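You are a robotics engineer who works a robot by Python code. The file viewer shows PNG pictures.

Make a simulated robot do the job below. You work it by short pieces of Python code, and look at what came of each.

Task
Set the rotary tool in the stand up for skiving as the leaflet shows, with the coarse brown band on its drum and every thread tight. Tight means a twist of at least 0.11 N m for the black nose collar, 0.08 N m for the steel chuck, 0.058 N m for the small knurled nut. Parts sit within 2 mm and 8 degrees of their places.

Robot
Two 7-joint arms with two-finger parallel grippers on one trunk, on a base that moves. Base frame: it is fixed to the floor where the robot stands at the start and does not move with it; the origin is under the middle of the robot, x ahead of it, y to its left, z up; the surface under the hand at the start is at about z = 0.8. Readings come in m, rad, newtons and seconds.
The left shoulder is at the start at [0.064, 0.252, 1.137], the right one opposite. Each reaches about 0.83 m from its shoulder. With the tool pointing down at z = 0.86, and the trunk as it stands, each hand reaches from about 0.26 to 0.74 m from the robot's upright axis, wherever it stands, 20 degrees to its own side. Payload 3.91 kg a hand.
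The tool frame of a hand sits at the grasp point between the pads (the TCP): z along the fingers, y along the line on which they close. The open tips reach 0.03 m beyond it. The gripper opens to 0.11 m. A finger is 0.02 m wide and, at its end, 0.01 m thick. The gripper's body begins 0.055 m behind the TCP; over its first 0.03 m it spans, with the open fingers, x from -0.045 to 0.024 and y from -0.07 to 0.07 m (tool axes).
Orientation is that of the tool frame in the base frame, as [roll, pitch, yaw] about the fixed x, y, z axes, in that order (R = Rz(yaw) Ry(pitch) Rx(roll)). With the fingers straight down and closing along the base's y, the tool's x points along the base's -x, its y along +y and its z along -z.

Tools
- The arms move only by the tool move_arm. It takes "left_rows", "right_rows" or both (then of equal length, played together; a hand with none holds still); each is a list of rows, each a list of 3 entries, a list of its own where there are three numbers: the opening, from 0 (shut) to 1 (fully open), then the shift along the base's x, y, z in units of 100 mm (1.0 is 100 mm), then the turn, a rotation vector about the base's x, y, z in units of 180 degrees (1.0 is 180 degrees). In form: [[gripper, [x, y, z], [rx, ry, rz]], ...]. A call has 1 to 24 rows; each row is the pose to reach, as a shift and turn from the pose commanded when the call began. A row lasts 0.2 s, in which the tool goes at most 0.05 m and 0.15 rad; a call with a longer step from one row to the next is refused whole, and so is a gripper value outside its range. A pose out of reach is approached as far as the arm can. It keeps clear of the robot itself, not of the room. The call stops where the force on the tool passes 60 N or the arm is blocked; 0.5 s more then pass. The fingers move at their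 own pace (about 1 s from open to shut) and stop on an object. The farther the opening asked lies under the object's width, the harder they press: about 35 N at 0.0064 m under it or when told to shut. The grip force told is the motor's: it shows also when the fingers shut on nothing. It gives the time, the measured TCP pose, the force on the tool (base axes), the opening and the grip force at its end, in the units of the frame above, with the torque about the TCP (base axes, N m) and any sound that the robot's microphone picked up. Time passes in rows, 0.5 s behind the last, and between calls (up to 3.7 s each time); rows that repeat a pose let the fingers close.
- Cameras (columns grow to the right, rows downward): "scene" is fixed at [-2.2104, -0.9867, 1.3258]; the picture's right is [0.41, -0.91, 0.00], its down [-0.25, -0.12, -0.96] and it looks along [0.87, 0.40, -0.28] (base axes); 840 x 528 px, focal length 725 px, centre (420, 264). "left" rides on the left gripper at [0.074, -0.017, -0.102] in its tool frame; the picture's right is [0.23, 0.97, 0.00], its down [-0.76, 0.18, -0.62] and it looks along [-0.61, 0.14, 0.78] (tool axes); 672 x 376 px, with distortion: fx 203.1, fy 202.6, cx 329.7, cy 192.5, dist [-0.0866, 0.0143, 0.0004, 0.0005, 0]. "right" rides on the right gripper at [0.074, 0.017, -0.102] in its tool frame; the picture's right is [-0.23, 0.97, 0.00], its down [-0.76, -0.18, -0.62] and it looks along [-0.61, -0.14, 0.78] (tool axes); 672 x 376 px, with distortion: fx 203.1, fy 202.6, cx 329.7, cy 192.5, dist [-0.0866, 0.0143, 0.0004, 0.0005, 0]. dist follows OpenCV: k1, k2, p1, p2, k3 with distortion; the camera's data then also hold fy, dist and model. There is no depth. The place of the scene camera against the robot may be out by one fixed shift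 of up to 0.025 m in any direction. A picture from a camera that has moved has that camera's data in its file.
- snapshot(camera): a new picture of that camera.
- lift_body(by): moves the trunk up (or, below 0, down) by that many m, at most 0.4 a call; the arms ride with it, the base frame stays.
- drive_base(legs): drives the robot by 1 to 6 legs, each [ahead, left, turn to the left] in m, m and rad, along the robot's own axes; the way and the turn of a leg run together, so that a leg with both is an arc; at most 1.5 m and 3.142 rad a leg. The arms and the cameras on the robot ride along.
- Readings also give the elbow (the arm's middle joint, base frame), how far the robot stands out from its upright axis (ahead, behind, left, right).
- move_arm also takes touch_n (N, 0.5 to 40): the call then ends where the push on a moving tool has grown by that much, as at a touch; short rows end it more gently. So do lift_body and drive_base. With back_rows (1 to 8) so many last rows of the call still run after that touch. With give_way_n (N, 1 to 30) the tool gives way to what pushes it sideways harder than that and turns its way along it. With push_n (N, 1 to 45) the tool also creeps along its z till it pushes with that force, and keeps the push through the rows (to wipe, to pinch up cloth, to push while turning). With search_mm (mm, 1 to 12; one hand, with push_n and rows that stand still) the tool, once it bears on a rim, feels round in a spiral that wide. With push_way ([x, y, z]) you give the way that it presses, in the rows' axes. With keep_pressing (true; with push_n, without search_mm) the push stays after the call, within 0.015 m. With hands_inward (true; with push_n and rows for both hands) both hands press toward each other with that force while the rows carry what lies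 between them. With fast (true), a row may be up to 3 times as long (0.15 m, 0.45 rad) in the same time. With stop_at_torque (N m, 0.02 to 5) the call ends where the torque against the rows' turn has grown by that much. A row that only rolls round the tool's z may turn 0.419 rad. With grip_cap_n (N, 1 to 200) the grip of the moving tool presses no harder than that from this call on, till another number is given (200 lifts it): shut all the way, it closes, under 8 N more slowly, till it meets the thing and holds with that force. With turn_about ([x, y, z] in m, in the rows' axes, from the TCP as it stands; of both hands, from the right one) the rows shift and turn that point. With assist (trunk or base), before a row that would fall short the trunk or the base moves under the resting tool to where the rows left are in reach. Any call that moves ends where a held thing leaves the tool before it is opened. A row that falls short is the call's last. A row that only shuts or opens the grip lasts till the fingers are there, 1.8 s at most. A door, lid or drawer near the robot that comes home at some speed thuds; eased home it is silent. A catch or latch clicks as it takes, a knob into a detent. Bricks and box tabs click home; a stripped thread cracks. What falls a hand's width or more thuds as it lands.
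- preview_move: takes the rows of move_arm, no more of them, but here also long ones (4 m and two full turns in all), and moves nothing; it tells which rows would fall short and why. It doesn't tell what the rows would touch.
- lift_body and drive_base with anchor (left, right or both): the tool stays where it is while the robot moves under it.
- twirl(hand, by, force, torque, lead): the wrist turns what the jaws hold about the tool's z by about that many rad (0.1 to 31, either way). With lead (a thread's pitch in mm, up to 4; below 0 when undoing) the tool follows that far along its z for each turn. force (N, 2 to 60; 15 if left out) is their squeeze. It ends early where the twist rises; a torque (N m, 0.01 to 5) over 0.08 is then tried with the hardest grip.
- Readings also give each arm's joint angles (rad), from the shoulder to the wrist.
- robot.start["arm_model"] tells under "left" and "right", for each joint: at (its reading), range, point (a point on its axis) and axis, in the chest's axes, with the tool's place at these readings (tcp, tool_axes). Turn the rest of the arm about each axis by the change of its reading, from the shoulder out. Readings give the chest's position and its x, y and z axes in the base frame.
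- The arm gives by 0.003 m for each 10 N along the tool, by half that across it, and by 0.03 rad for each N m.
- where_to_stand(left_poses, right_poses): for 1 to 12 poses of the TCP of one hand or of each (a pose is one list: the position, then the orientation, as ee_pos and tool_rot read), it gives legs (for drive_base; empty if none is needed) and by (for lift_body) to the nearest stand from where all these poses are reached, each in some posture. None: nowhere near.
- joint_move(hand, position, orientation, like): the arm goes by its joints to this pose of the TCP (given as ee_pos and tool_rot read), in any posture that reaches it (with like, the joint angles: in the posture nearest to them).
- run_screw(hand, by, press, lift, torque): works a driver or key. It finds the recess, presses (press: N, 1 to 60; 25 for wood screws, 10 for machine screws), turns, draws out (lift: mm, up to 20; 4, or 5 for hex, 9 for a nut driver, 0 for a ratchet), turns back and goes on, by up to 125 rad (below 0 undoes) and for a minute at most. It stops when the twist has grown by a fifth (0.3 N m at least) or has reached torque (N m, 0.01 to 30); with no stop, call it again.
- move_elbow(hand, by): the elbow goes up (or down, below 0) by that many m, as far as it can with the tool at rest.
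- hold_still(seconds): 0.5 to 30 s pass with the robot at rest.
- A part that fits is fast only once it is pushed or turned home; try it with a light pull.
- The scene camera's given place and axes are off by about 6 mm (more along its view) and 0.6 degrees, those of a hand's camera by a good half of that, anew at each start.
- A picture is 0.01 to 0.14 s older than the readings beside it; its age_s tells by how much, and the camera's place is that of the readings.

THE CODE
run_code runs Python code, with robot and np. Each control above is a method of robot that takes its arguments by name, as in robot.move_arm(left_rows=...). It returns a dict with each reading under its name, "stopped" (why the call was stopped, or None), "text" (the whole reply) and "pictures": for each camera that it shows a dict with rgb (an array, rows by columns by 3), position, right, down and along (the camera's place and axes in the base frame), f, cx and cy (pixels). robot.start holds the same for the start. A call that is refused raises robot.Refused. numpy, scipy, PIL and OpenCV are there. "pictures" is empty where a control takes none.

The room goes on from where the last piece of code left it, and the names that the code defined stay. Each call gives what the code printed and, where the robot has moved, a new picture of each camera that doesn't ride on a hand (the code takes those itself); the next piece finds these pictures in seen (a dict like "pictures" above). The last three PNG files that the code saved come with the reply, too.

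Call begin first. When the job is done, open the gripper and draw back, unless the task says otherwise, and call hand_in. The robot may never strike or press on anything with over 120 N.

Request:
begin()

```text
The code runs in /workdir/runs/start0.
t: 0.0
left_ee_pos: [0.432, -0.0103, 1.1736]
left_tool_rot: [-3.141, 0.0, -3.141]
left_wrist_force: [-0.3, 0.2, 0.0]
left_torque: [0.0, -0.02, -0.03]
left_opening: 0.1098
left_gripper_force: 0.0
left_joint angles: [2.428, 0.162, -1.358, 1.517, -1.187, 1.85, -1.689]
left_elbow: [0.3701, 0.2767, 1.2692]
right_ee_pos: [0.2741, -0.3338, 1.1769]
right_tool_rot: [-3.141, 0.003, 3.142]
right_wrist_force: [0.1, -0.1, 0.2]
right_torque: [0.0, -0.01, -0.01]
right_opening: 0.1099
right_gripper_force: 0.0
right_joint angles: [0.628, 1.998, 0.527, 2.281, -0.787, 1.752, -2.271]
right_elbow: [0.0652, -0.5494, 1.2877]
trunk travel left (down, up): [-0.4, 0.114]
robot x, y, heading: [0.0013, 0.0016, 0.003]
stands out: [0.479, 0.291, 0.342, 0.627]
chest position: [0.0466, 0.001, 1.1455]
chest axes: [[0.8926, 0.0, -0.4508], [0.0, 1.0, 0.0], [0.4508, 0.0, 0.8926]]
at 0 s; pictures: scene
```

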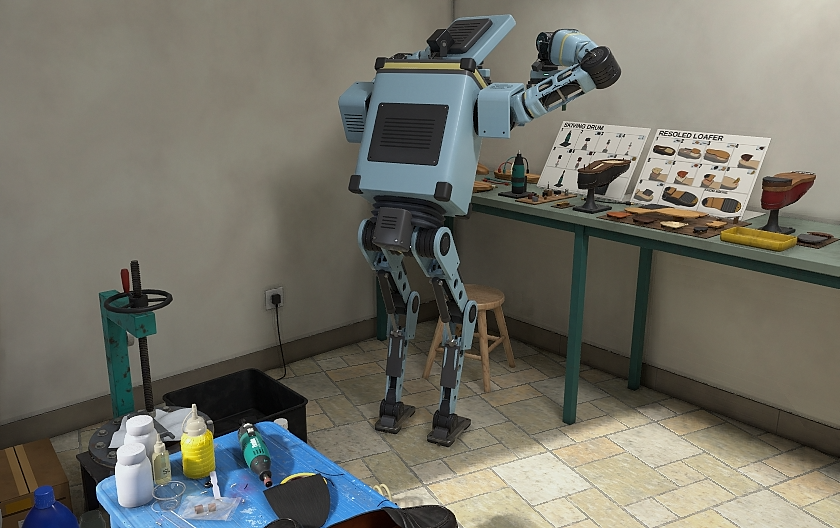

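```python
from PIL import Image
import cv2, json
print(robot.start.keys())
print(robot.start['arm_model'])
def save(p,name,scale=2):
    im=Image.fromarray(p['rgb'])
    if scale!=1: im=im.resize((int(im.width*scale),int(im.height*scale)),Image.LANCZOS)
    im.save(name)
r=robot.snapshot(camera='left'); L=r['pictures']['left']; save(L,'L.png')
print({k:v for k,v in L.items() if k!='rgb'})
r=robot.snapshot(camera='right'); R=r['pictures']['right']; save(R,'R.png')
print({k:v for k,v in R.items() if k!='rgb'})
print(r.keys())
S=robot.start['pictures']['scene']
Image.fromarray(S['rgb'][100:270,450:840]).resize((1560,680),Image.LANCZOS).save('S.png')
```

```text
dict_keys(['stopped', 'text', 't', 'left_ee_pos', 'left_tool_rot', 'left_wrist_force', 'left_torque', 'left_opening', 'left_gripper_force', 'left_joint angles', 'left_elbow', 'right_ee_pos', 'right_tool_rot', 'right_wrist_force', 'right_torque', 'right_opening', 'right_gripper_force', 'right_joint angles', 'right_elbow', 'trunk travel left (down, up)', 'robot x, y, heading', 'stands out', 'chest position', 'chest axes', 'pictures', 'arm_model'])
{'left': {'at': [2.42775, 0.16249, -1.35787, 1.51721, -1.18682, 1.84935, -1.69], 'range': [[-1.15192, 2.96706], [-0.40143, 2.56563], [-2.56563, 2.56563], [0.03491, 2.51327], [-2.86234, 2.86234], [-2.00713, 2.00713], [-3.00197, 3.00197]], 'point': [[0.02, 0.182, 0.0], [0.02, 0.252, 0.0], [0.0845, 0.2682, 0.0745], [0.2333, 0.2769, 0.256], [0.2507, 0.1895, 0.3072], [0.2462, -0.0099, 0.3693], [0.271, -0.0099, 0.3202]], 'axis': [[0.0, -1.0, 0.0], [-0.7559, 0.0, 0.6547], [-0.6461, -0.1618, -0.7459], [0.7612, -0.2086, -0.6141], [0.0216, 0.9545, -0.2975], [0.8862, 0.1195, 0.4477], [-0.451, 0.0002, 0.8925]], 'slides': [False, False, False, False, False, False, False], 'tcp': [0.3318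, -0.01, 0.1997], 'tool_axes': [[-0.8925, -0.0006, -0.451], [-0.0005, 1.0, -0.0005], [0.451, -0.0002, -0.8925]]}, 'right': {'at': [0.62762, 1.99788, 0.52761, 2.28097, -0.78732, 1.75214, -2.27102], 'range': [[-1.15192, 2.96706], [-0.40143, 2.56563], [-2.56563, 2.56563], [0.03491, 2.51327], [-2.86234, 2.86234], [-2.00713, 2.00713], [-3.00197, 3.00197]], 'point': [[0.02, -0.182, 0.0], [0.02, -0.252, 0.0], [-0.0043, -0.3429, 0.0335], [-0.048, -0.5487, 0.1379], [0.0025, -0.4914, 0.2067], [0.1038, -0.3344, 0.3002], [0.1286, -0.3344, 0.2511]], 'axis': [[0.0, -1.0, 0.0], [-0.8094, 0.0, -0.5873], [-0.2432, -0.9102, 0.3352], [-0.8693, 0.3579, 0.3408], [0.4848, 0.7515, 0.4475], [-0.6816, 0.6452, -0.3452], [0.4517, -0.0001, -0.8922]], 'slides': [False, False, False, False, False, False, False], 'tcp': [0.1896, -0.3344, 0.1307], 'tool_axes': [[-0.8922, 0.001, -0.4517], [0.001, 1.0, 0.0004], [0.4517, -0.0001, -0.8922]]}}
{'position': array([ 0.3569, -0.0264,  1.2771]), 'right': array([-2.294e-01,  9.733e-01, -1.000e-04]), 'down': array([0.7599, 0.1792, 0.6248]), 'along': array([ 0.6081,  0.1433, -0.7808]), 'f': 203.1, 'cx': 329.7, 'cy': 192.5, 'fy': 202.6, 'dist': array([-0.0866,  0.0143,  0.0004,  0.0005,  0.    ]), 'model': 'radial', 'age_s': 0.039}
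{'position': array([ 0.2015, -0.3158,  1.2772]), 'right': array([0.2281, 0.9736, 0.0018]), 'down': array([ 0.7615, -0.1796,  0.6228]), 'along': array([ 0.6066, -0.1407, -0.7824]), 'f': 203.1, 'cx': 329.7, 'cy': 192.5, 'fy': 202.6, 'dist': array([-0.0866,  0.0143,  0.0004,  0.0005,  0.    ]), 'model': 'radial', 'age_s': 0.046}
dict_keys(['stopped', 'text', 'taken', 'pictures'])
at 0 s; pictures: L.png, R.png, S.png
```

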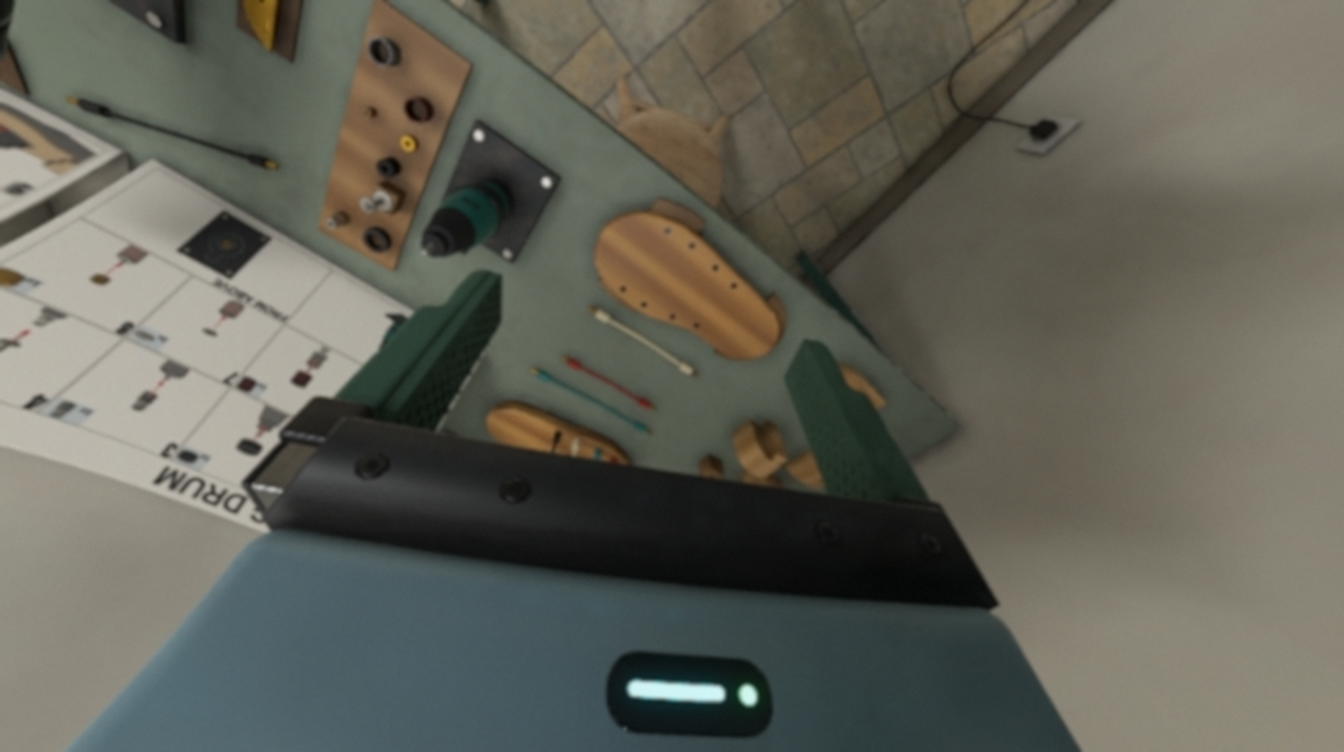

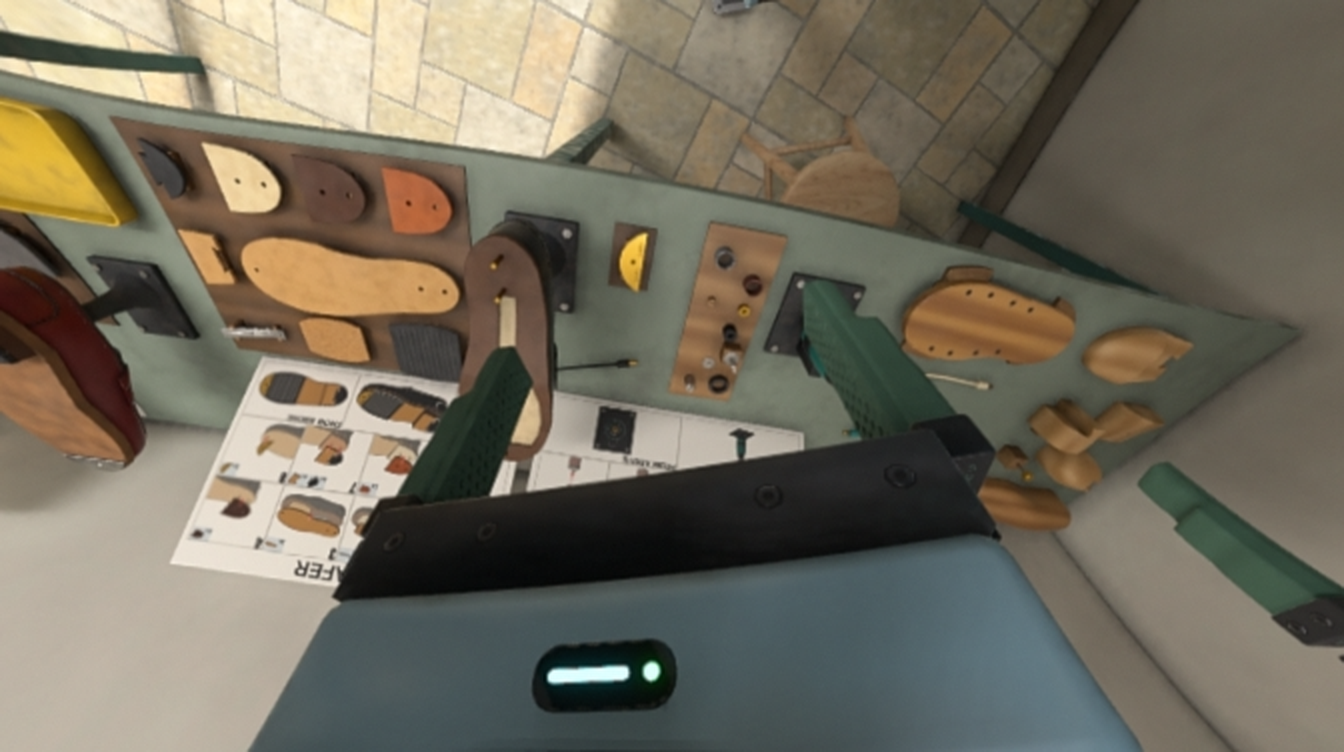

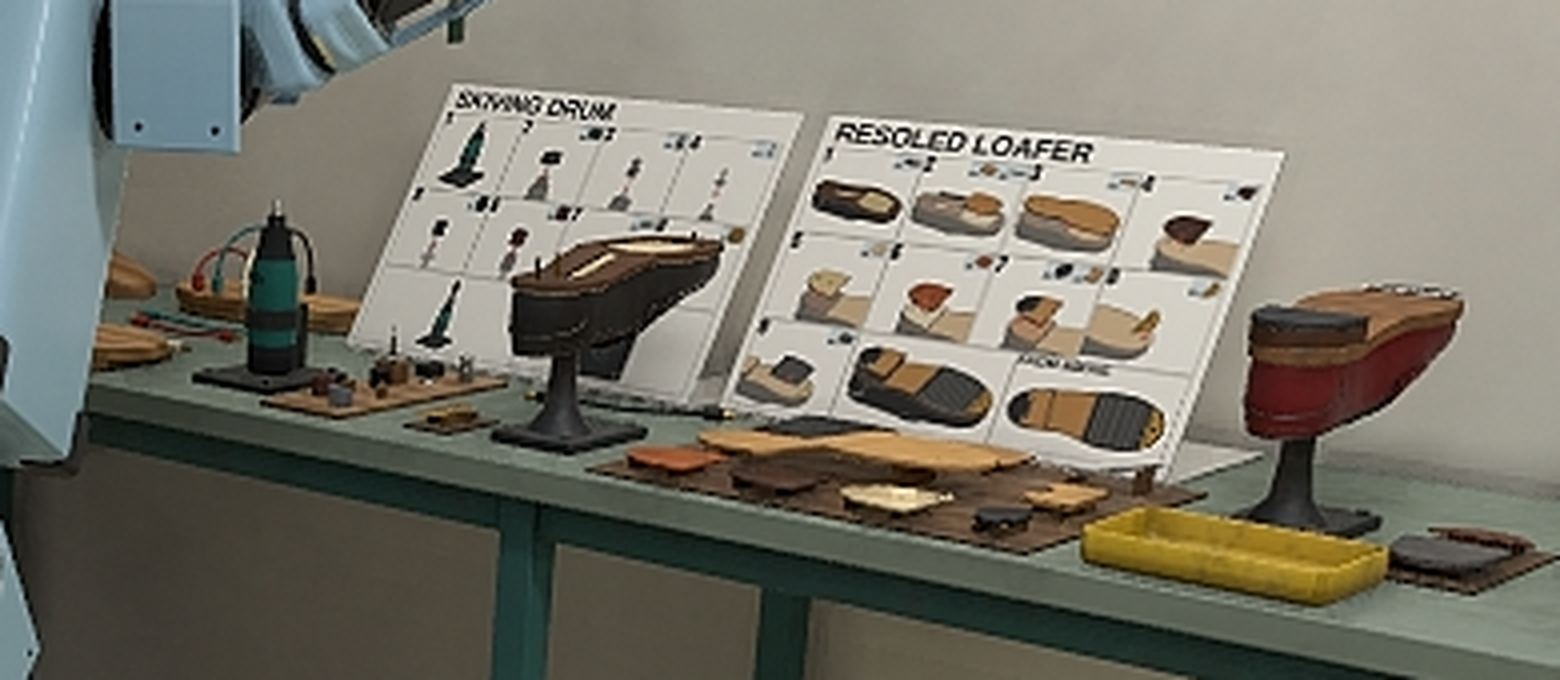

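```python
from scipy.spatial.transform import Rotation as Rot
np.set_printoptions(precision=4,suppress=True,linewidth=160)
def Kd(p):
    K=np.array([[p['f'],0,p['cx']],[0,p.get('fy',p['f']),p['cy']],[0,0,1.]])
    return K,np.array(p.get('dist',np.zeros(5)),float)
def Rc(p):
    M=np.array([p['right'],p['down'],p['along']]).T
    u,s,vt=np.linalg.svd(M); return u@vt
def ray(p,u,v):
    K,d=Kd(p)
    n=cv2.undistortPointsIter(np.array([[[u,v]]],float),K,d,None,None,(3,100,1e-10))[0,0]
    w=Rc(p)@np.array([n[0],n[1],1.]); return w/np.linalg.norm(w)
def onz(p,u,v,z):
    w=ray(p,u,v); o=np.array(p['position']); return o+w*(z-o[2])/w[2]
def proj(p,X):
    K,d=Kd(p); X=np.atleast_2d(np.array(X,float))
    c=(X-np.array(p['position']))@Rc(p)
    x=c[:,0]/c[:,2]; y=c[:,1]/c[:,2]; r2=x*x+y*y
    k=1+d[0]*r2+d[1]*r2*r2
    xd=x*k+2*d[2]*x*y+d[3]*(r2+2*x*x); yd=y*k+d[2]*(r2+2*y*y)+2*d[3]*x*y
    return np.stack([K[0,0]*xd+K[0,2],K[1,1]*yd+K[1,2]],1).squeeze()
def tri(obs):
    A=np.zeros((3,3)); b=np.zeros(3)
    for p,u,v in obs:
        w=ray(p,u,v); P=np.eye(3)-np.outer(w,w); A+=P; b+=P@np.array(p['position'])
    X=np.linalg.solve(A,b)
    return X,[np.round(proj(p,X)-[u,v],2) for p,u,v in obs]
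def ortho(p,x0,x1,y0,y1,z,res=0.0005):
    # top view: up=+x, left=+y
    xs=np.arange(x1,x0,-res); ys=np.arange(y1,y0,-res)
    Y,X=np.meshgrid(ys,xs)
    uv=proj(p,np.stack([X.ravel(),Y.ravel(),np.full(X.size,z)],1)).reshape(X.shape+(2,)).astype(np.float32)
    return cv2.remap(p['rgb'],uv[...,0],uv[...,1],cv2.INTER_CUBIC)
for nm,a,b in [('nut',(408,144),(744,312)),('grey',(384,50),(724,257)),('brown',(418,108),(752,284)),('collar',(377,238),(718,383)),('screw1',(546,182),(858,294)),('screw2',(478,135),(804,284))]:
    print(nm,tri([(L,a[0]/2,a[1]/2),(R,b[0]/2,b[1]/2)]))
print('tip',tri([(L,428/2,246/2),(S,450+277/4,100+202/4)]))
print('leaf TL',tri([(S,450+452/4,100+84/4),(L,300/2,540/2)]))
print('leaf BR',tri([(S,450+695/4,100+402/4),(L,155/2,160/2)]))
print('leaf BL',tri([(S,450+348/4,100+345/4),(R,802/2,432/2)]))
Image.fromarray(ortho(R,0.2,0.9,-0.6,0.5,0.8,0.001)).save('o.png')
```

```text
nut (array([ 0.4654, -0.2663,  0.8183]), [array([-0.22,  0.32]), array([ 0.09, -0.31])])
grey (array([ 0.387 , -0.2811,  0.8194]), [array([-0.35,  0.59]), array([ 0.16, -0.53])])
brown (array([ 0.4296, -0.2528,  0.8183]), [array([-0.11,  0.17]), array([ 0.05, -0.15])])
collar (array([ 0.5755, -0.3155,  0.8162]), [array([ 0.14, -0.2 ]), array([-0.04,  0.19])])
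screw1 (array([ 0.4743, -0.122 ,  0.8156]), [array([ 0.15, -0.21]), array([-0.08,  0.21])])
screw2 (array([ 0.4417, -0.1915,  0.8226]), [array([ 0.05, -0.07]), array([-0.02,  0.07])])
tip (array([ 0.5018, -0.1776,  0.9659]), [array([ 1.89, -0.63]), array([ 0.68, -0.41])])
leaf TL (array([ 0.7705, -0.2814,  1.0727]), [array([ 1.84, -3.6 ]), array([ 7.1 , -6.68])])
leaf BR (array([ 0.5394, -0.5771,  0.7964]), [array([ 0.4 , -0.43]), array([ 1.2 , -0.24])])
leaf BL (array([ 0.7379, -0.1881,  0.7877]), [array([ 0.18, -0.  ]), array([ 0.21, -0.08])])
at 0 s; pictures: o.png
```

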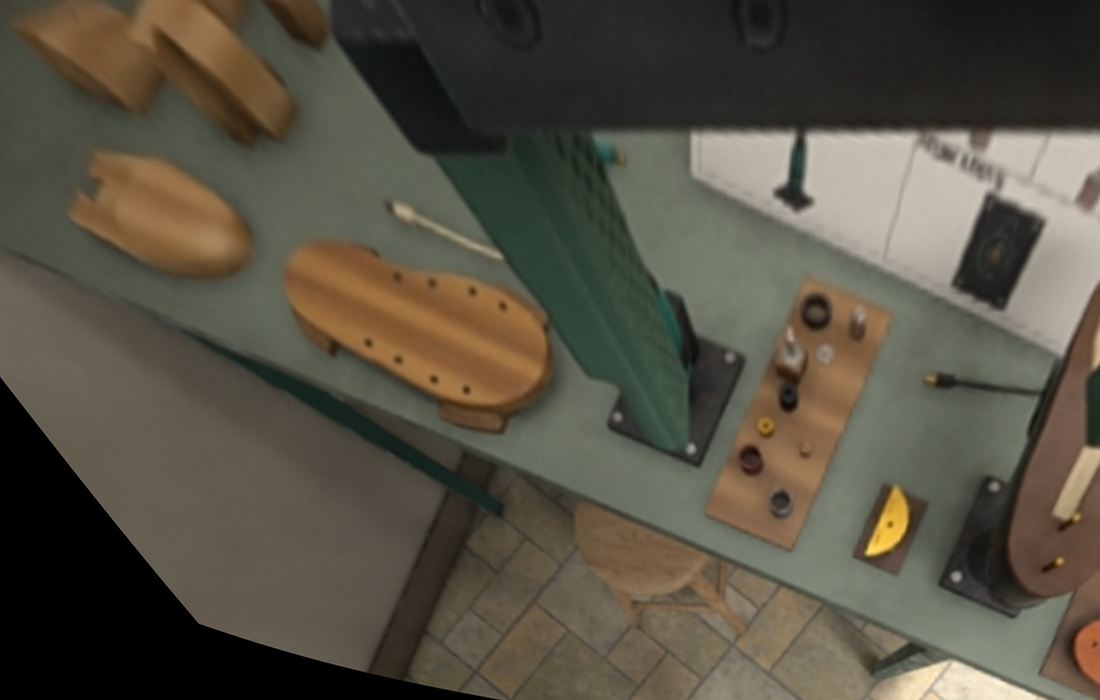

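```python
ST=dict(robot.start)
R0=np.diag([-1.,1,-1])
def Rz(d): return Rot.from_euler('z',d,degrees=True).as_matrix()
def Ry(d): return Rot.from_euler('y',d,degrees=True).as_matrix()
def Rx(d): return Rot.from_euler('x',d,degrees=True).as_matrix()
def ori(yaw=0,pitch=0,roll=0): return Rz(yaw)@Ry(-pitch)@R0@Rz(roll)
def upd(r):
    for k,v in r.items():
        if k!='pictures': ST[k]=v
    return r
def pose(h): return np.array(ST[h+'_ee_pos']),Rot.from_euler('xyz',ST[h+'_tool_rot']).as_matrix()
OPEN={'left':1.0,'right':1.0}
def rep(h='right'):
    p,Rm=pose(h)
    print(h,'t',ST['t'],'p',p,'rot',np.array(ST[h+'_tool_rot']),'F',ST[h+'_wrist_force'],'T',ST[h+'_torque'],'open',ST[h+'_opening'],'gf',ST[h+'_gripper_force'],'stop',ST['stopped'])
def mkrows(h,pos,Rm,op,step=0.04,astep=0.13,nmin=1):
    p0,Ra=pose(h)
    d=np.zeros(3) if pos is None else np.array(pos)-p0
    rv=np.zeros(3) if Rm is None else Rot.from_matrix(Rm@Ra.T).as_rotvec()
    n=int(max(nmin,np.ceil(np.linalg.norm(d)/step),np.ceil(np.linalg.norm(rv)/astep)))
    return [[op,list(map(float,d*10*(i+1)/n)),list(map(float,rv/np.pi*(i+1)/n))] for i in range(n)]
def go(h,pos=None,Rm=None,op=None,step=0.04,astep=0.13,hold=0,quiet=False,**kw):
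    if op is not None: OPEN[h]=op
    while True:
        rows=mkrows(h,pos,Rm,OPEN[h],step,astep)
        more=len(rows)+hold>24
        if more: rows=rows[:20] if len(rows)>20 else rows[:len(rows)//2]
        else: rows=rows+[rows[-1]]*hold
        r=upd(robot.move_arm(**{h+'_rows':rows},**kw))
        if r['stopped'] or not more: break
    if not quiet: rep(h)
    return r
def prev(h,pos,Rm):
    r=robot.preview_move(**{h+'_rows':mkrows(h,pos,Rm,OPEN[h],0.05,0.15)[:24]}); print(r['text']); return r
PICS={}
def snap(c,name=None,scale=2,rot=False):
    p=robot.snapshot(camera=c)['pictures'][c]
    if c!='scene': p['tcp']=pose(c)
    if name:
        PICS[name]=p
        im=Image.fromarray(p['rgb'])
        im=im.resize((int(im.width*scale),int(im.height*scale)),Image.LANCZOS)
        if rot: im=im.rotate(180)
        im.save(name+'.png')
    return p
def virt(p,target,up=(0,0,1),fov=40,size=(1200,900),name=None):
    o=np.array(p['position']); a=np.array(target)-o; a/=np.linalg.norm(a)
    rt=np.cross(a,up); rt/=np.linalg.norm(rt); dn=np.cross(a,rt)
    f=size[0]/2/np.tan(np.radians(fov/2))
    U,V=np.meshgrid(np.arange(size[0])-size[0]/2,np.arange(size[1])-size[1]/2)
    W=a[None,None]+U[...,None]/f*rt+V[...,None]/f*dn
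    uv=proj(p,o+W.reshape(-1,3)).reshape(U.shape+(2,)).astype(np.float32)
    img=cv2.remap(p['rgb'],uv[...,0],uv[...,1],cv2.INTER_LANCZOS4)
    if name: Image.fromarray(img).save(name+'.png')
    return dict(rgb=img,position=o,right=rt,down=dn,along=a,f=f,cx=size[0]/2,cy=size[1]/2)
prev('right',[0.57,-0.32,1.10],ori(-24,50))
```

```text
every row is in reach
at 0 s; pictures: scene
```

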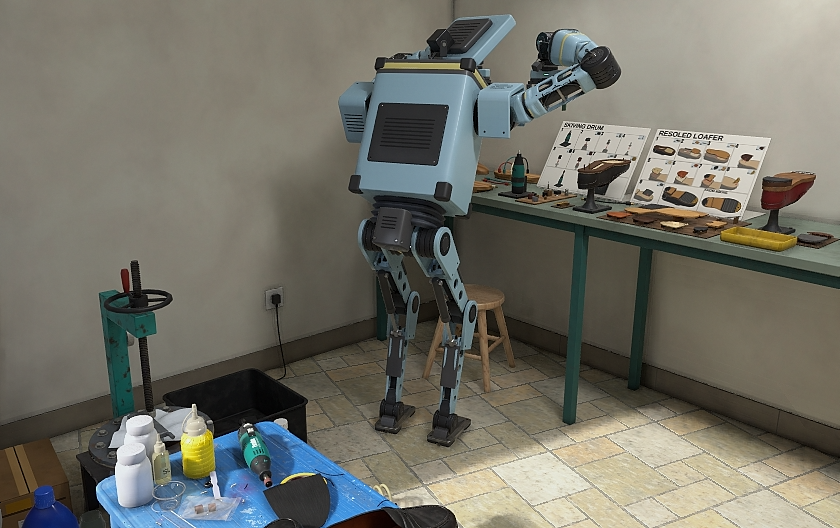

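```python
go('right',[0.57,-0.33,1.10],ori(-24,50))
p=snap('right','r1',rot=True)
virt(p,[0.72,-0.38,0.93],fov=80,name='v1')
```

```text
right t 2.1 p [ 0.5703 -0.3305  1.1   ] rot [-3.14   0.865  2.722] F [0.6, 0.0, -0.4] T [0.0, 0.01, 0.0] open 0.1099 gf 0.0 stop None
at 2 s; pictures: scene, r1.png, v1.png
```

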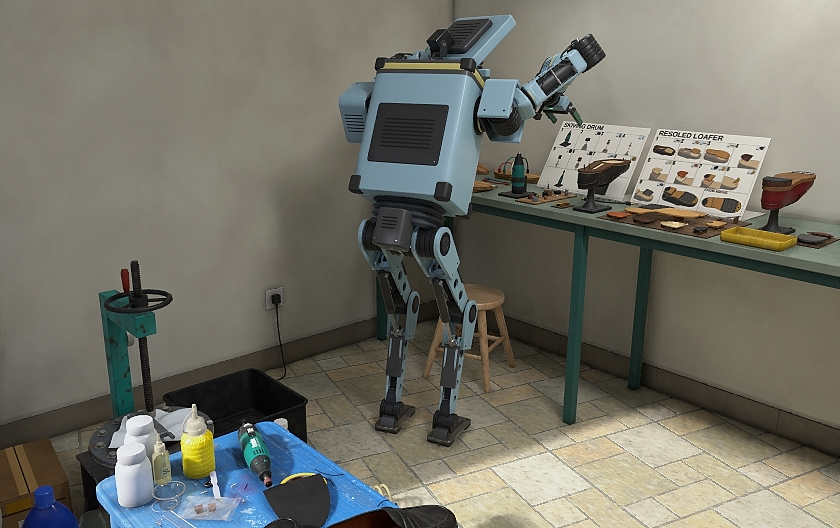

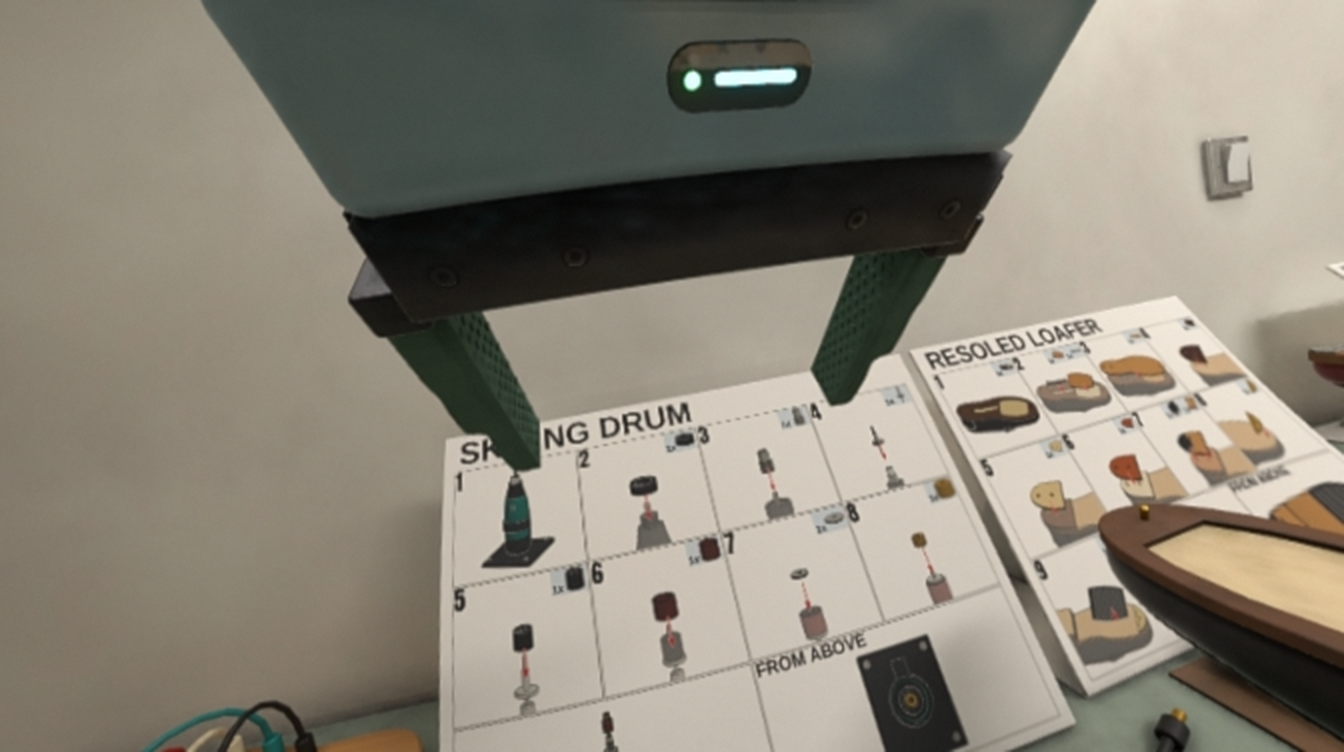

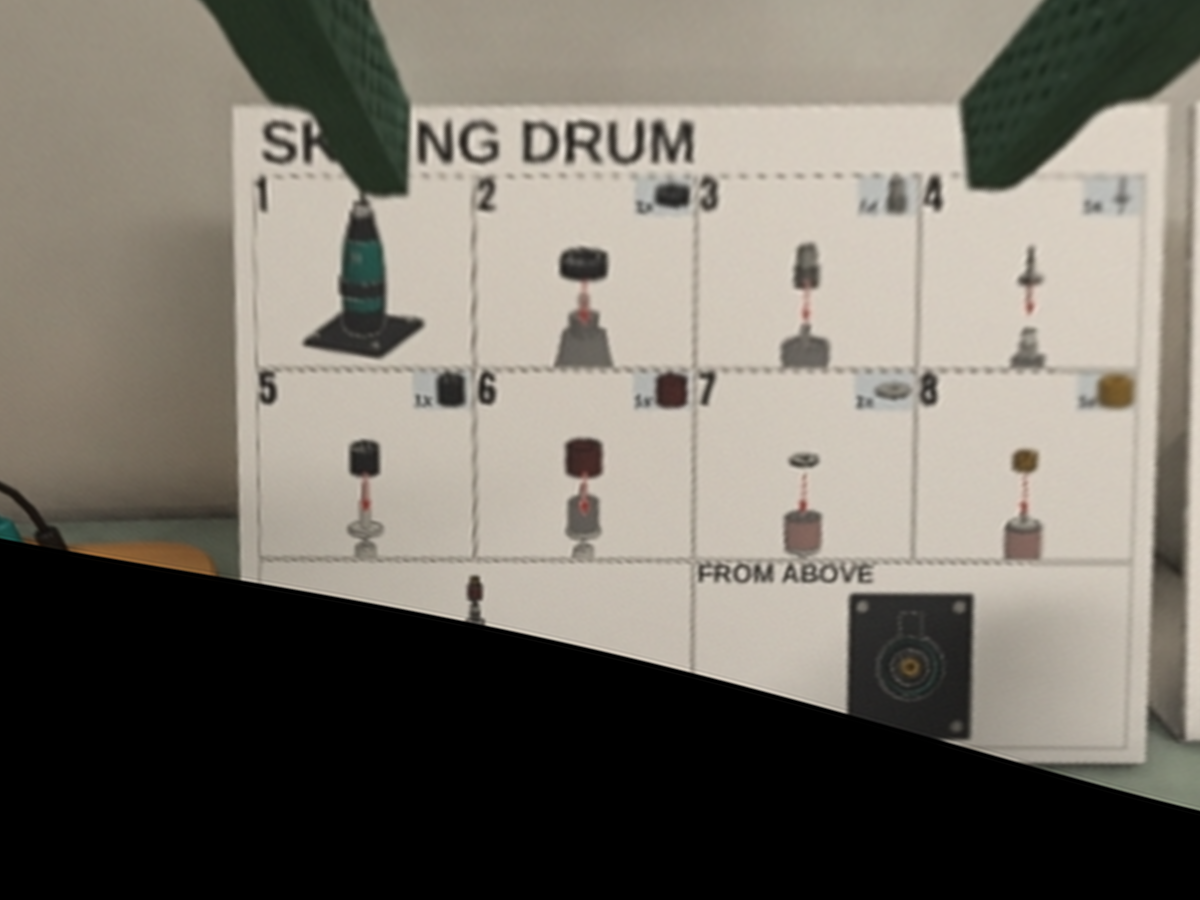

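```python
def rr(x,y): return (671.5-x/2+0.25,375.5-y/2+0.25)
p=PICS['r1']
TL=tri([(p,*rr(446,438)),(S,450+452/4,100+84/4)]);print(TL)
TR=tri([(p,*rr(902,354)),(S,450+802/4,100+113/4)]);print(TR)
BR=tri([(p,*rr(1075,722)),(S,450+695/4,100+402/4),(L,155/2,160/2)]);print(BR)
print(tri([(p,*rr(1075,722)),(L,155/2,160/2)]))
print(onz(R,802/2,432/2,0.8))
```

```text
(array([ 0.8364, -0.2596,  1.0619]), [array([-0.93, -5.97]), array([ 0.29, -2.38])])
(array([ 0.6692, -0.6338,  1.0612]), [array([-0.96, -4.47]), array([ 0.35, -2.33])])
(array([ 0.5408, -0.579 ,  0.7982]), [array([-1.36, -5.27]), array([ 1.02, -0.94]), array([-0.18,  0.39])])
(array([ 0.5559, -0.6307,  0.7545]), [array([ 0.92, -0.6 ]), array([-1.09, -0.46])])
[ 0.7246 -0.192   0.8   ]
at 2 s; pictures: none, as the robot has not moved
```

```python
es=np.array([np.cos(np.radians(-24)),np.sin(np.radians(-24)),0]); et=np.array([-es[1],es[0],0]); ez=np.array([0,0,1.])
def W(s,t,z): return s*es+t*et+z*ez
print(np.array([0.725,-0.192,0])@et, np.array([0.56,-0.57,0])@et)
prev('right',W(0.765,0.0,1.025),ori(-24,35))
go('right',W(0.765,0.0,1.025),ori(-24,35))
p=snap('right','r2',rot=True)
c=np.array(p['position']); n=-es*0.9+ez*0.432
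virt(p,c-n*0.2-ez*0.03,fov=95,size=(1500,1100),name='v2')
go('right',W(0.765,-0.13,1.035),ori(-24,35))
p=snap('right','r3',rot=True)
c=np.array(p['position'])
virt(p,c-n*0.2-ez*0.03,fov=95,size=(1500,1100),name='v3')
import os
os.remove('r2.png');os.remove('r3.png')
```

```text
0.1194833383625758 -0.29294839073383433
every row is in reach
right t 3.5 p [ 0.6987 -0.3108  1.024 ] rot [3.137 0.62  2.723] F [-0.8, 0.3, -0.5] T [0.0, -0.02, 0.0] open 0.1099 gf 0.0 stop None
right t 4.8 p [ 0.6456 -0.4314  1.0359] rot [3.141 0.609 2.725] F [-0.3, 0.3, -0.6] T [0.03, 0.0, 0.02] open 0.1099 gf 0.1 stop None
at 5 s; pictures: scene, v2.png, v3.png
```

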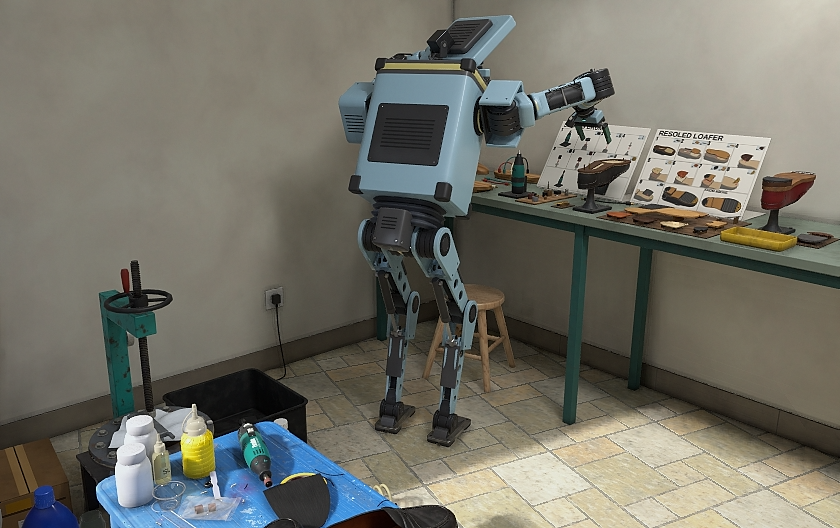

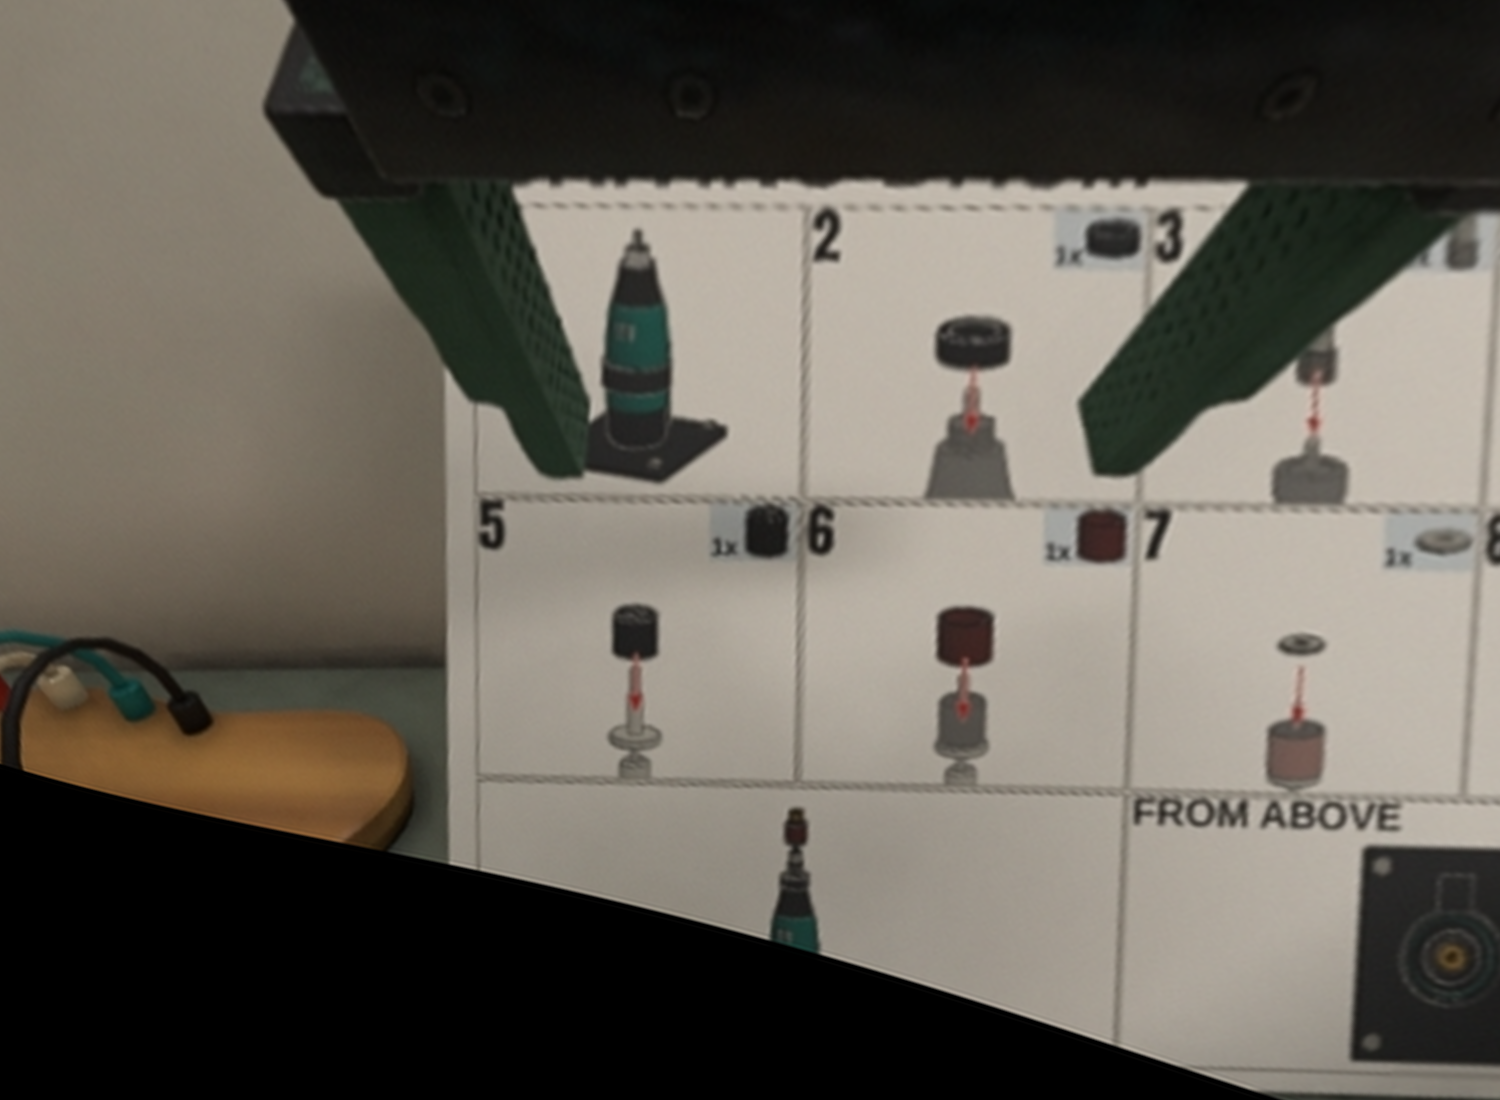

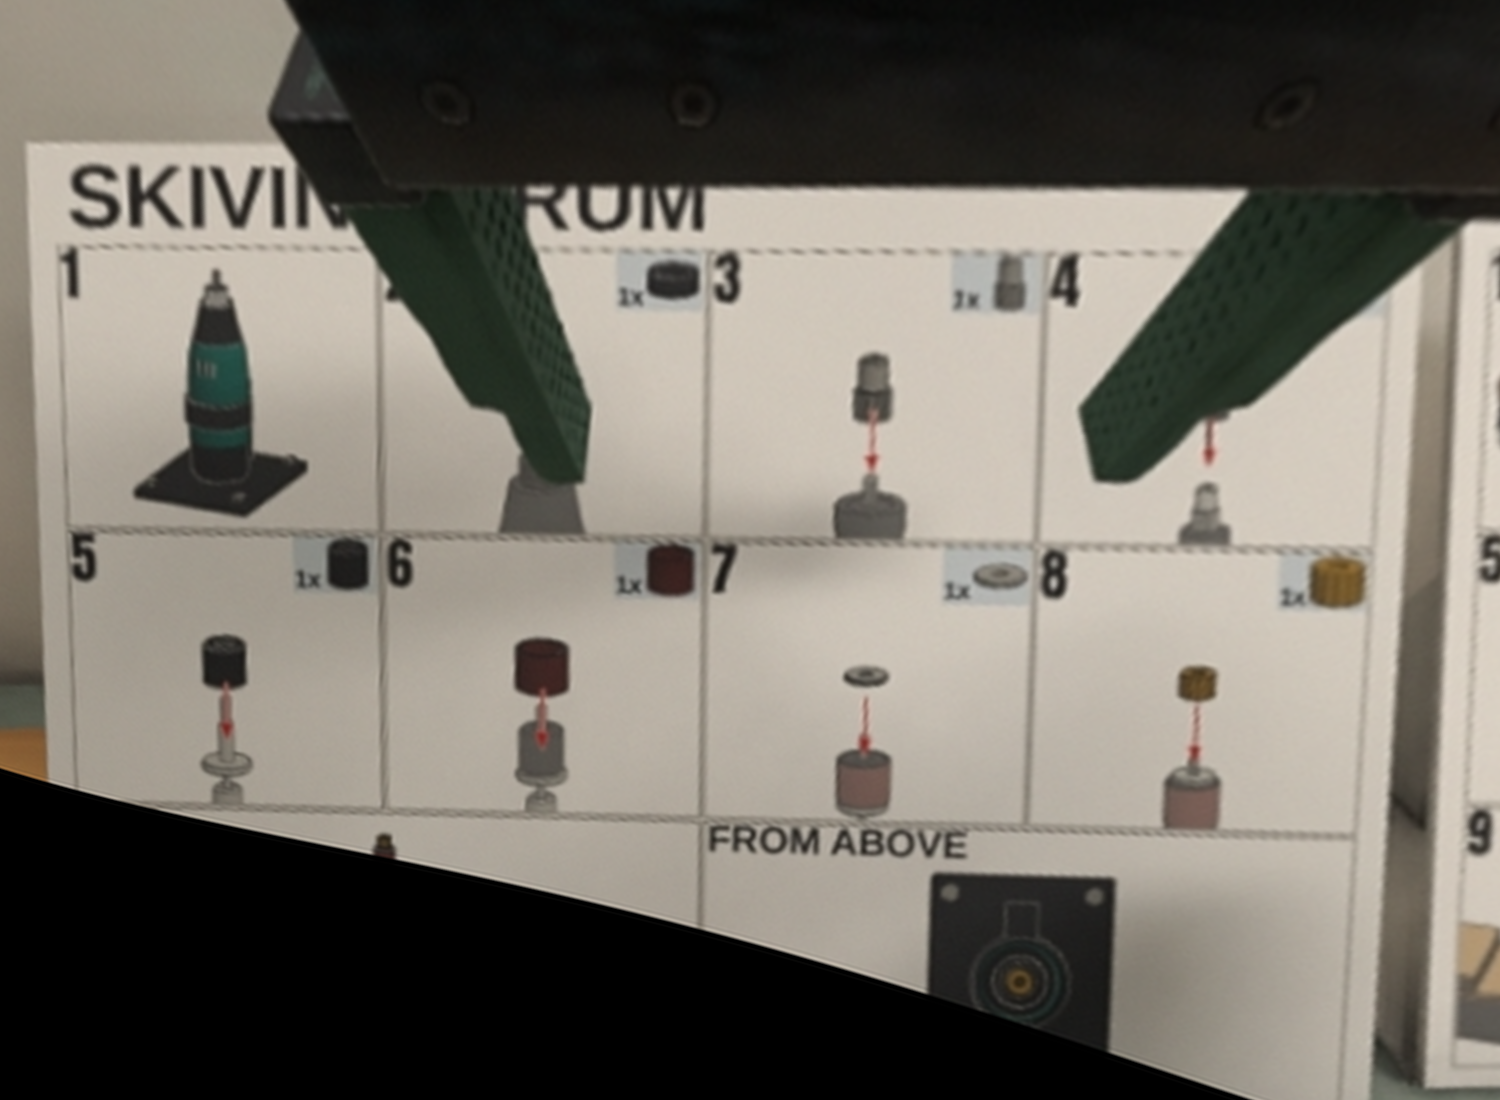

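```python
go('right',W(0.62,-0.10,1.04),ori(-24,0))
p=snap('right','b1',rot=True)
go('right',W(0.53,-0.11,1.0),ori(-24,0))
p=snap('right','b2',rot=True)
pl=snap('left','l1',rot=True)
```

```text
right t 6.2 p [ 0.5263 -0.3414  1.039 ] rot [-3.138 -0.005  2.721] F [-0.1, 0.5, 0.6] T [-0.01, -0.03, 0.0] open 0.1099 gf 0.0 stop None
right t 7.3 p [ 0.4407 -0.3166  1.0011] rot [-3.14   0.002  2.718] F [0.1, 0.0, 0.5] T [0.01, 0.02, 0.02] open 0.1099 gf 0.1 stop None
at 7 s; pictures: scene, b1.png, b2.png, l1.png
```

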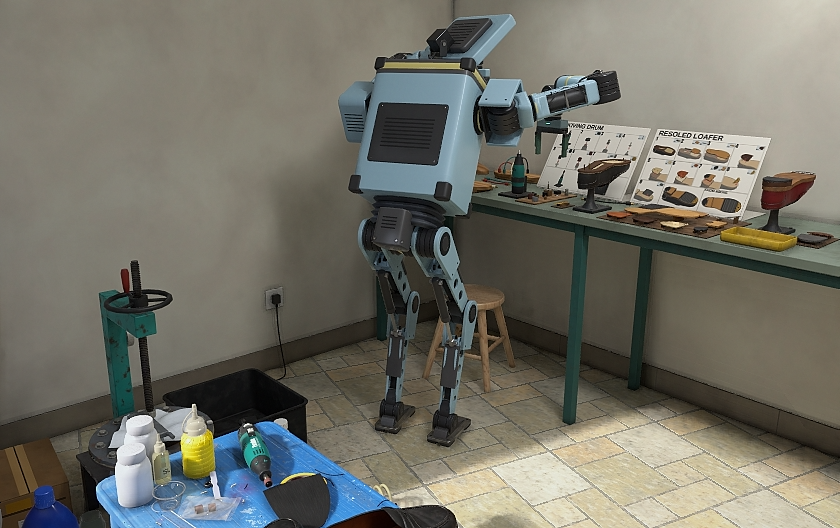

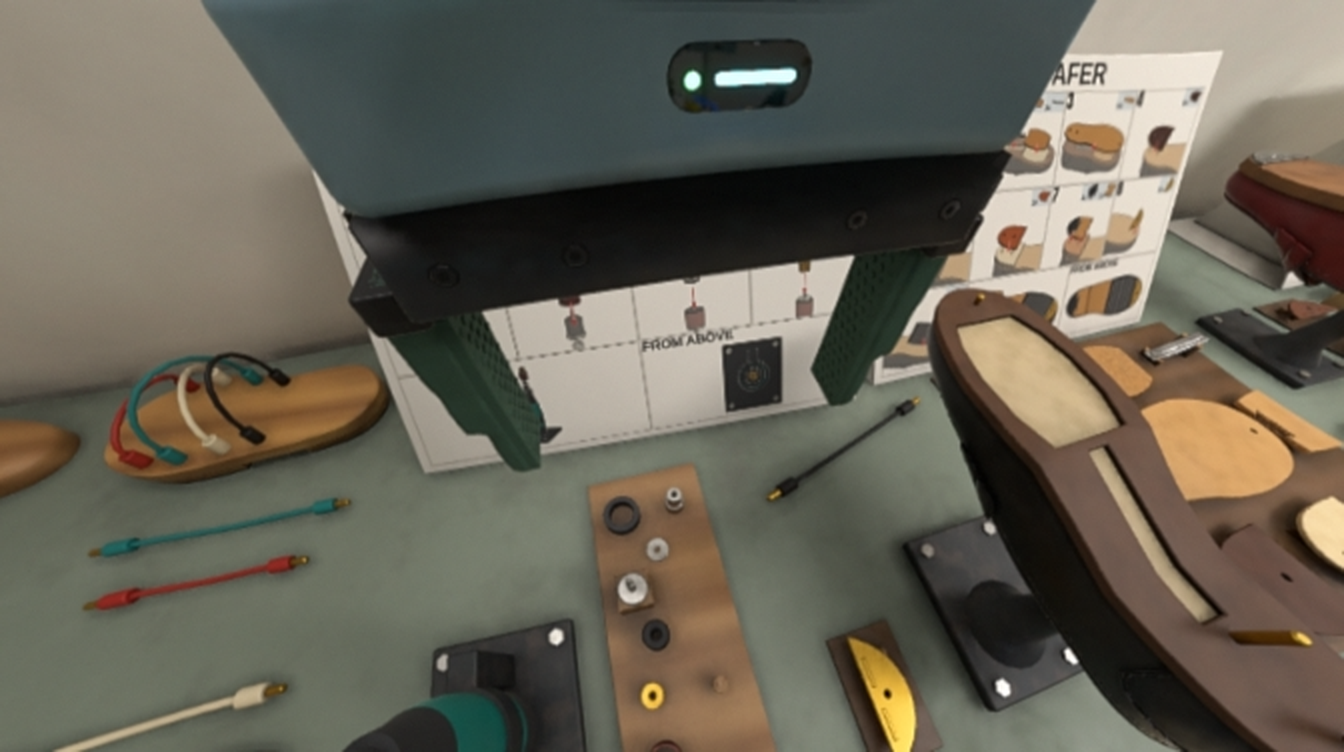

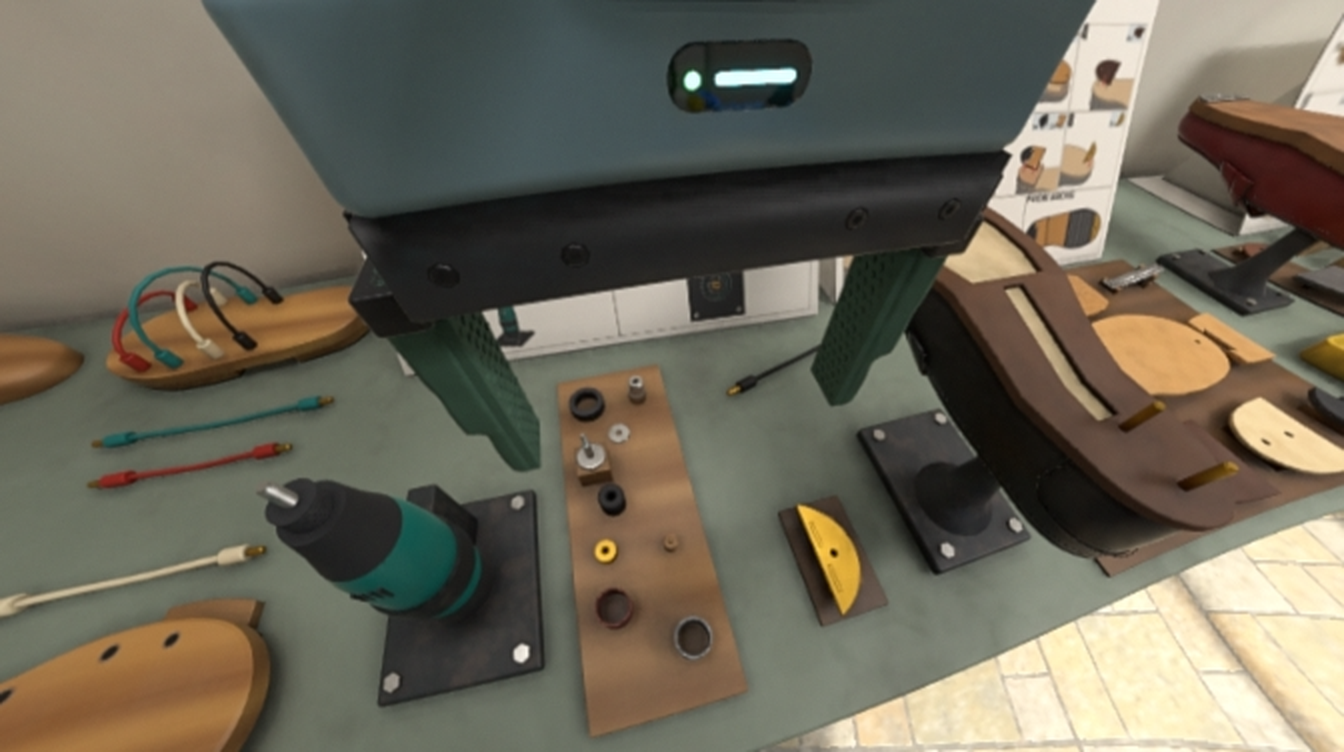

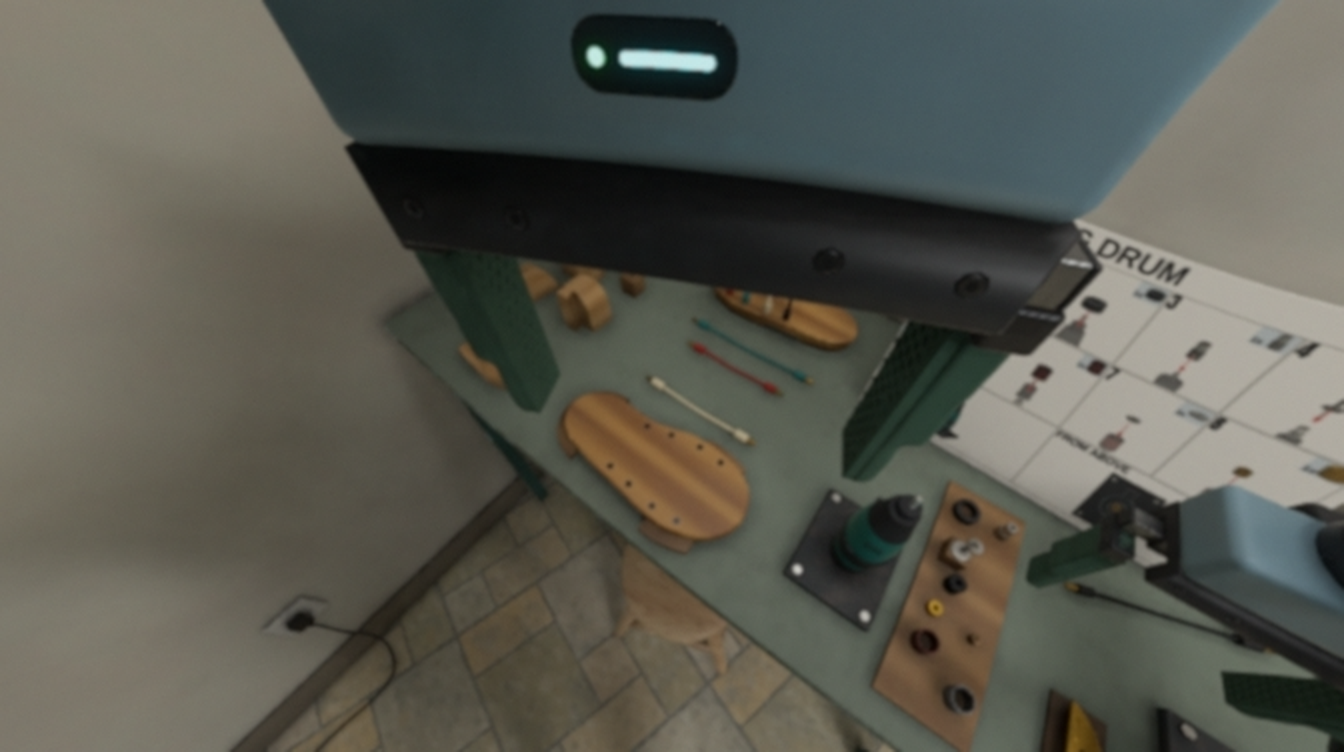

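```python
b1,b2,l1=PICS['b1'],PICS['b2'],PICS['l1']
def stz(X): return np.array([X@es,X@et,X[2]])
for nm,a,b in [('collar',(621,514),(587,402)),('chuck',(674,493),(636,381)),('washer',(657,549),(619,432)),('flange',(633,588),(591,457)),('drum',(655,634),(612,496)),('nut',(652,695),(605,550)),('peg',(720,684),(671,543)),('pin',(1305,638),(1160,406)),('bolt',(556,636),(518,502)),('shoepad',(1057,448),(980,281)),('boardFL',(588,487),(557,382)),('boardFR',(693,464),(658,366))]:
    X,e=tri([(b1,*rr(*a)),(b2,*rr(*b))]); print(nm,X,stz(X),e)
X,e=tri([(b2,*rr(266,491)),(l1,*rr(918,500))]); print('tip',X,stz(X),e)
print(ST['right_joint angles'],ST['right_elbow'],ST['chest position'])
```

```text
collar [ 0.5833 -0.3197  0.8112] [ 0.6629 -0.0549  0.8112] [array([-0.32,  0.12]), array([ 0.31, -0.09])]
chuck [ 0.5675 -0.3618  0.8244] [ 0.6656 -0.0996  0.8244] [array([-0.13,  0.05]), array([ 0.12, -0.04])]
washer [ 0.5444 -0.3276  0.8058] [ 0.6305 -0.0778  0.8058] [array([-0.15,  0.06]), array([ 0.15, -0.05])]
flange [ 0.5283 -0.2961  0.8245] [ 0.603  -0.0556  0.8245] [array([ 0.09, -0.04]), array([-0.09,  0.03])]
drum [ 0.4955 -0.2926  0.8187] [ 0.5717 -0.0658  0.8187] [array([-0.44,  0.19]), array([ 0.42, -0.15])]
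nut [ 0.4681 -0.2697  0.8119] [ 0.5373 -0.056   0.8119] [array([ 0., -0.]), array([-0.,  0.])]
peg [ 0.4456 -0.3091  0.8082] [ 0.5328 -0.1011  0.8082] [array([ 0.07, -0.03]), array([-0.07,  0.03])]
pin [ 0.3181 -0.4923  0.9645] [ 0.4908 -0.3204  0.9645] [array([0.72, 0.09]), array([-0.4,  0.1])]
bolt [ 0.5368 -0.235   0.8097] [0.586  0.0036 0.8097] [array([-0.08,  0.04]), array([ 0.08, -0.03])]
shoepad [ 0.4163 -0.5073  0.9606] [ 0.5867 -0.2941  0.9606] [array([-2.14,  0.48]), array([ 1.83, -0.8 ])]
boardFL [ 0.6214 -0.3094  0.8078] [ 0.6935 -0.0299  0.8078] [array([-0.12,  0.04]), array([ 0.12, -0.03])]
boardFR [ 0.5876 -0.3974  0.7981] [ 0.6984 -0.1241  0.7981] [array([-0.03,  0.01]), array([ 0.03, -0.01])]
tip [ 0.5055 -0.1802  0.9728] [0.535  0.041  0.9728] [array([-0.04, -0.28]), array([-0.06,  0.11])]
[-0.503, 2.066, 1.009, 2.049, -1.339, 1.433, -1.84] [0.2204, -0.5305, 1.229] [0.0451, -0.0003, 1.1466]
at 7 s; pictures: none, as the robot has not moved
```

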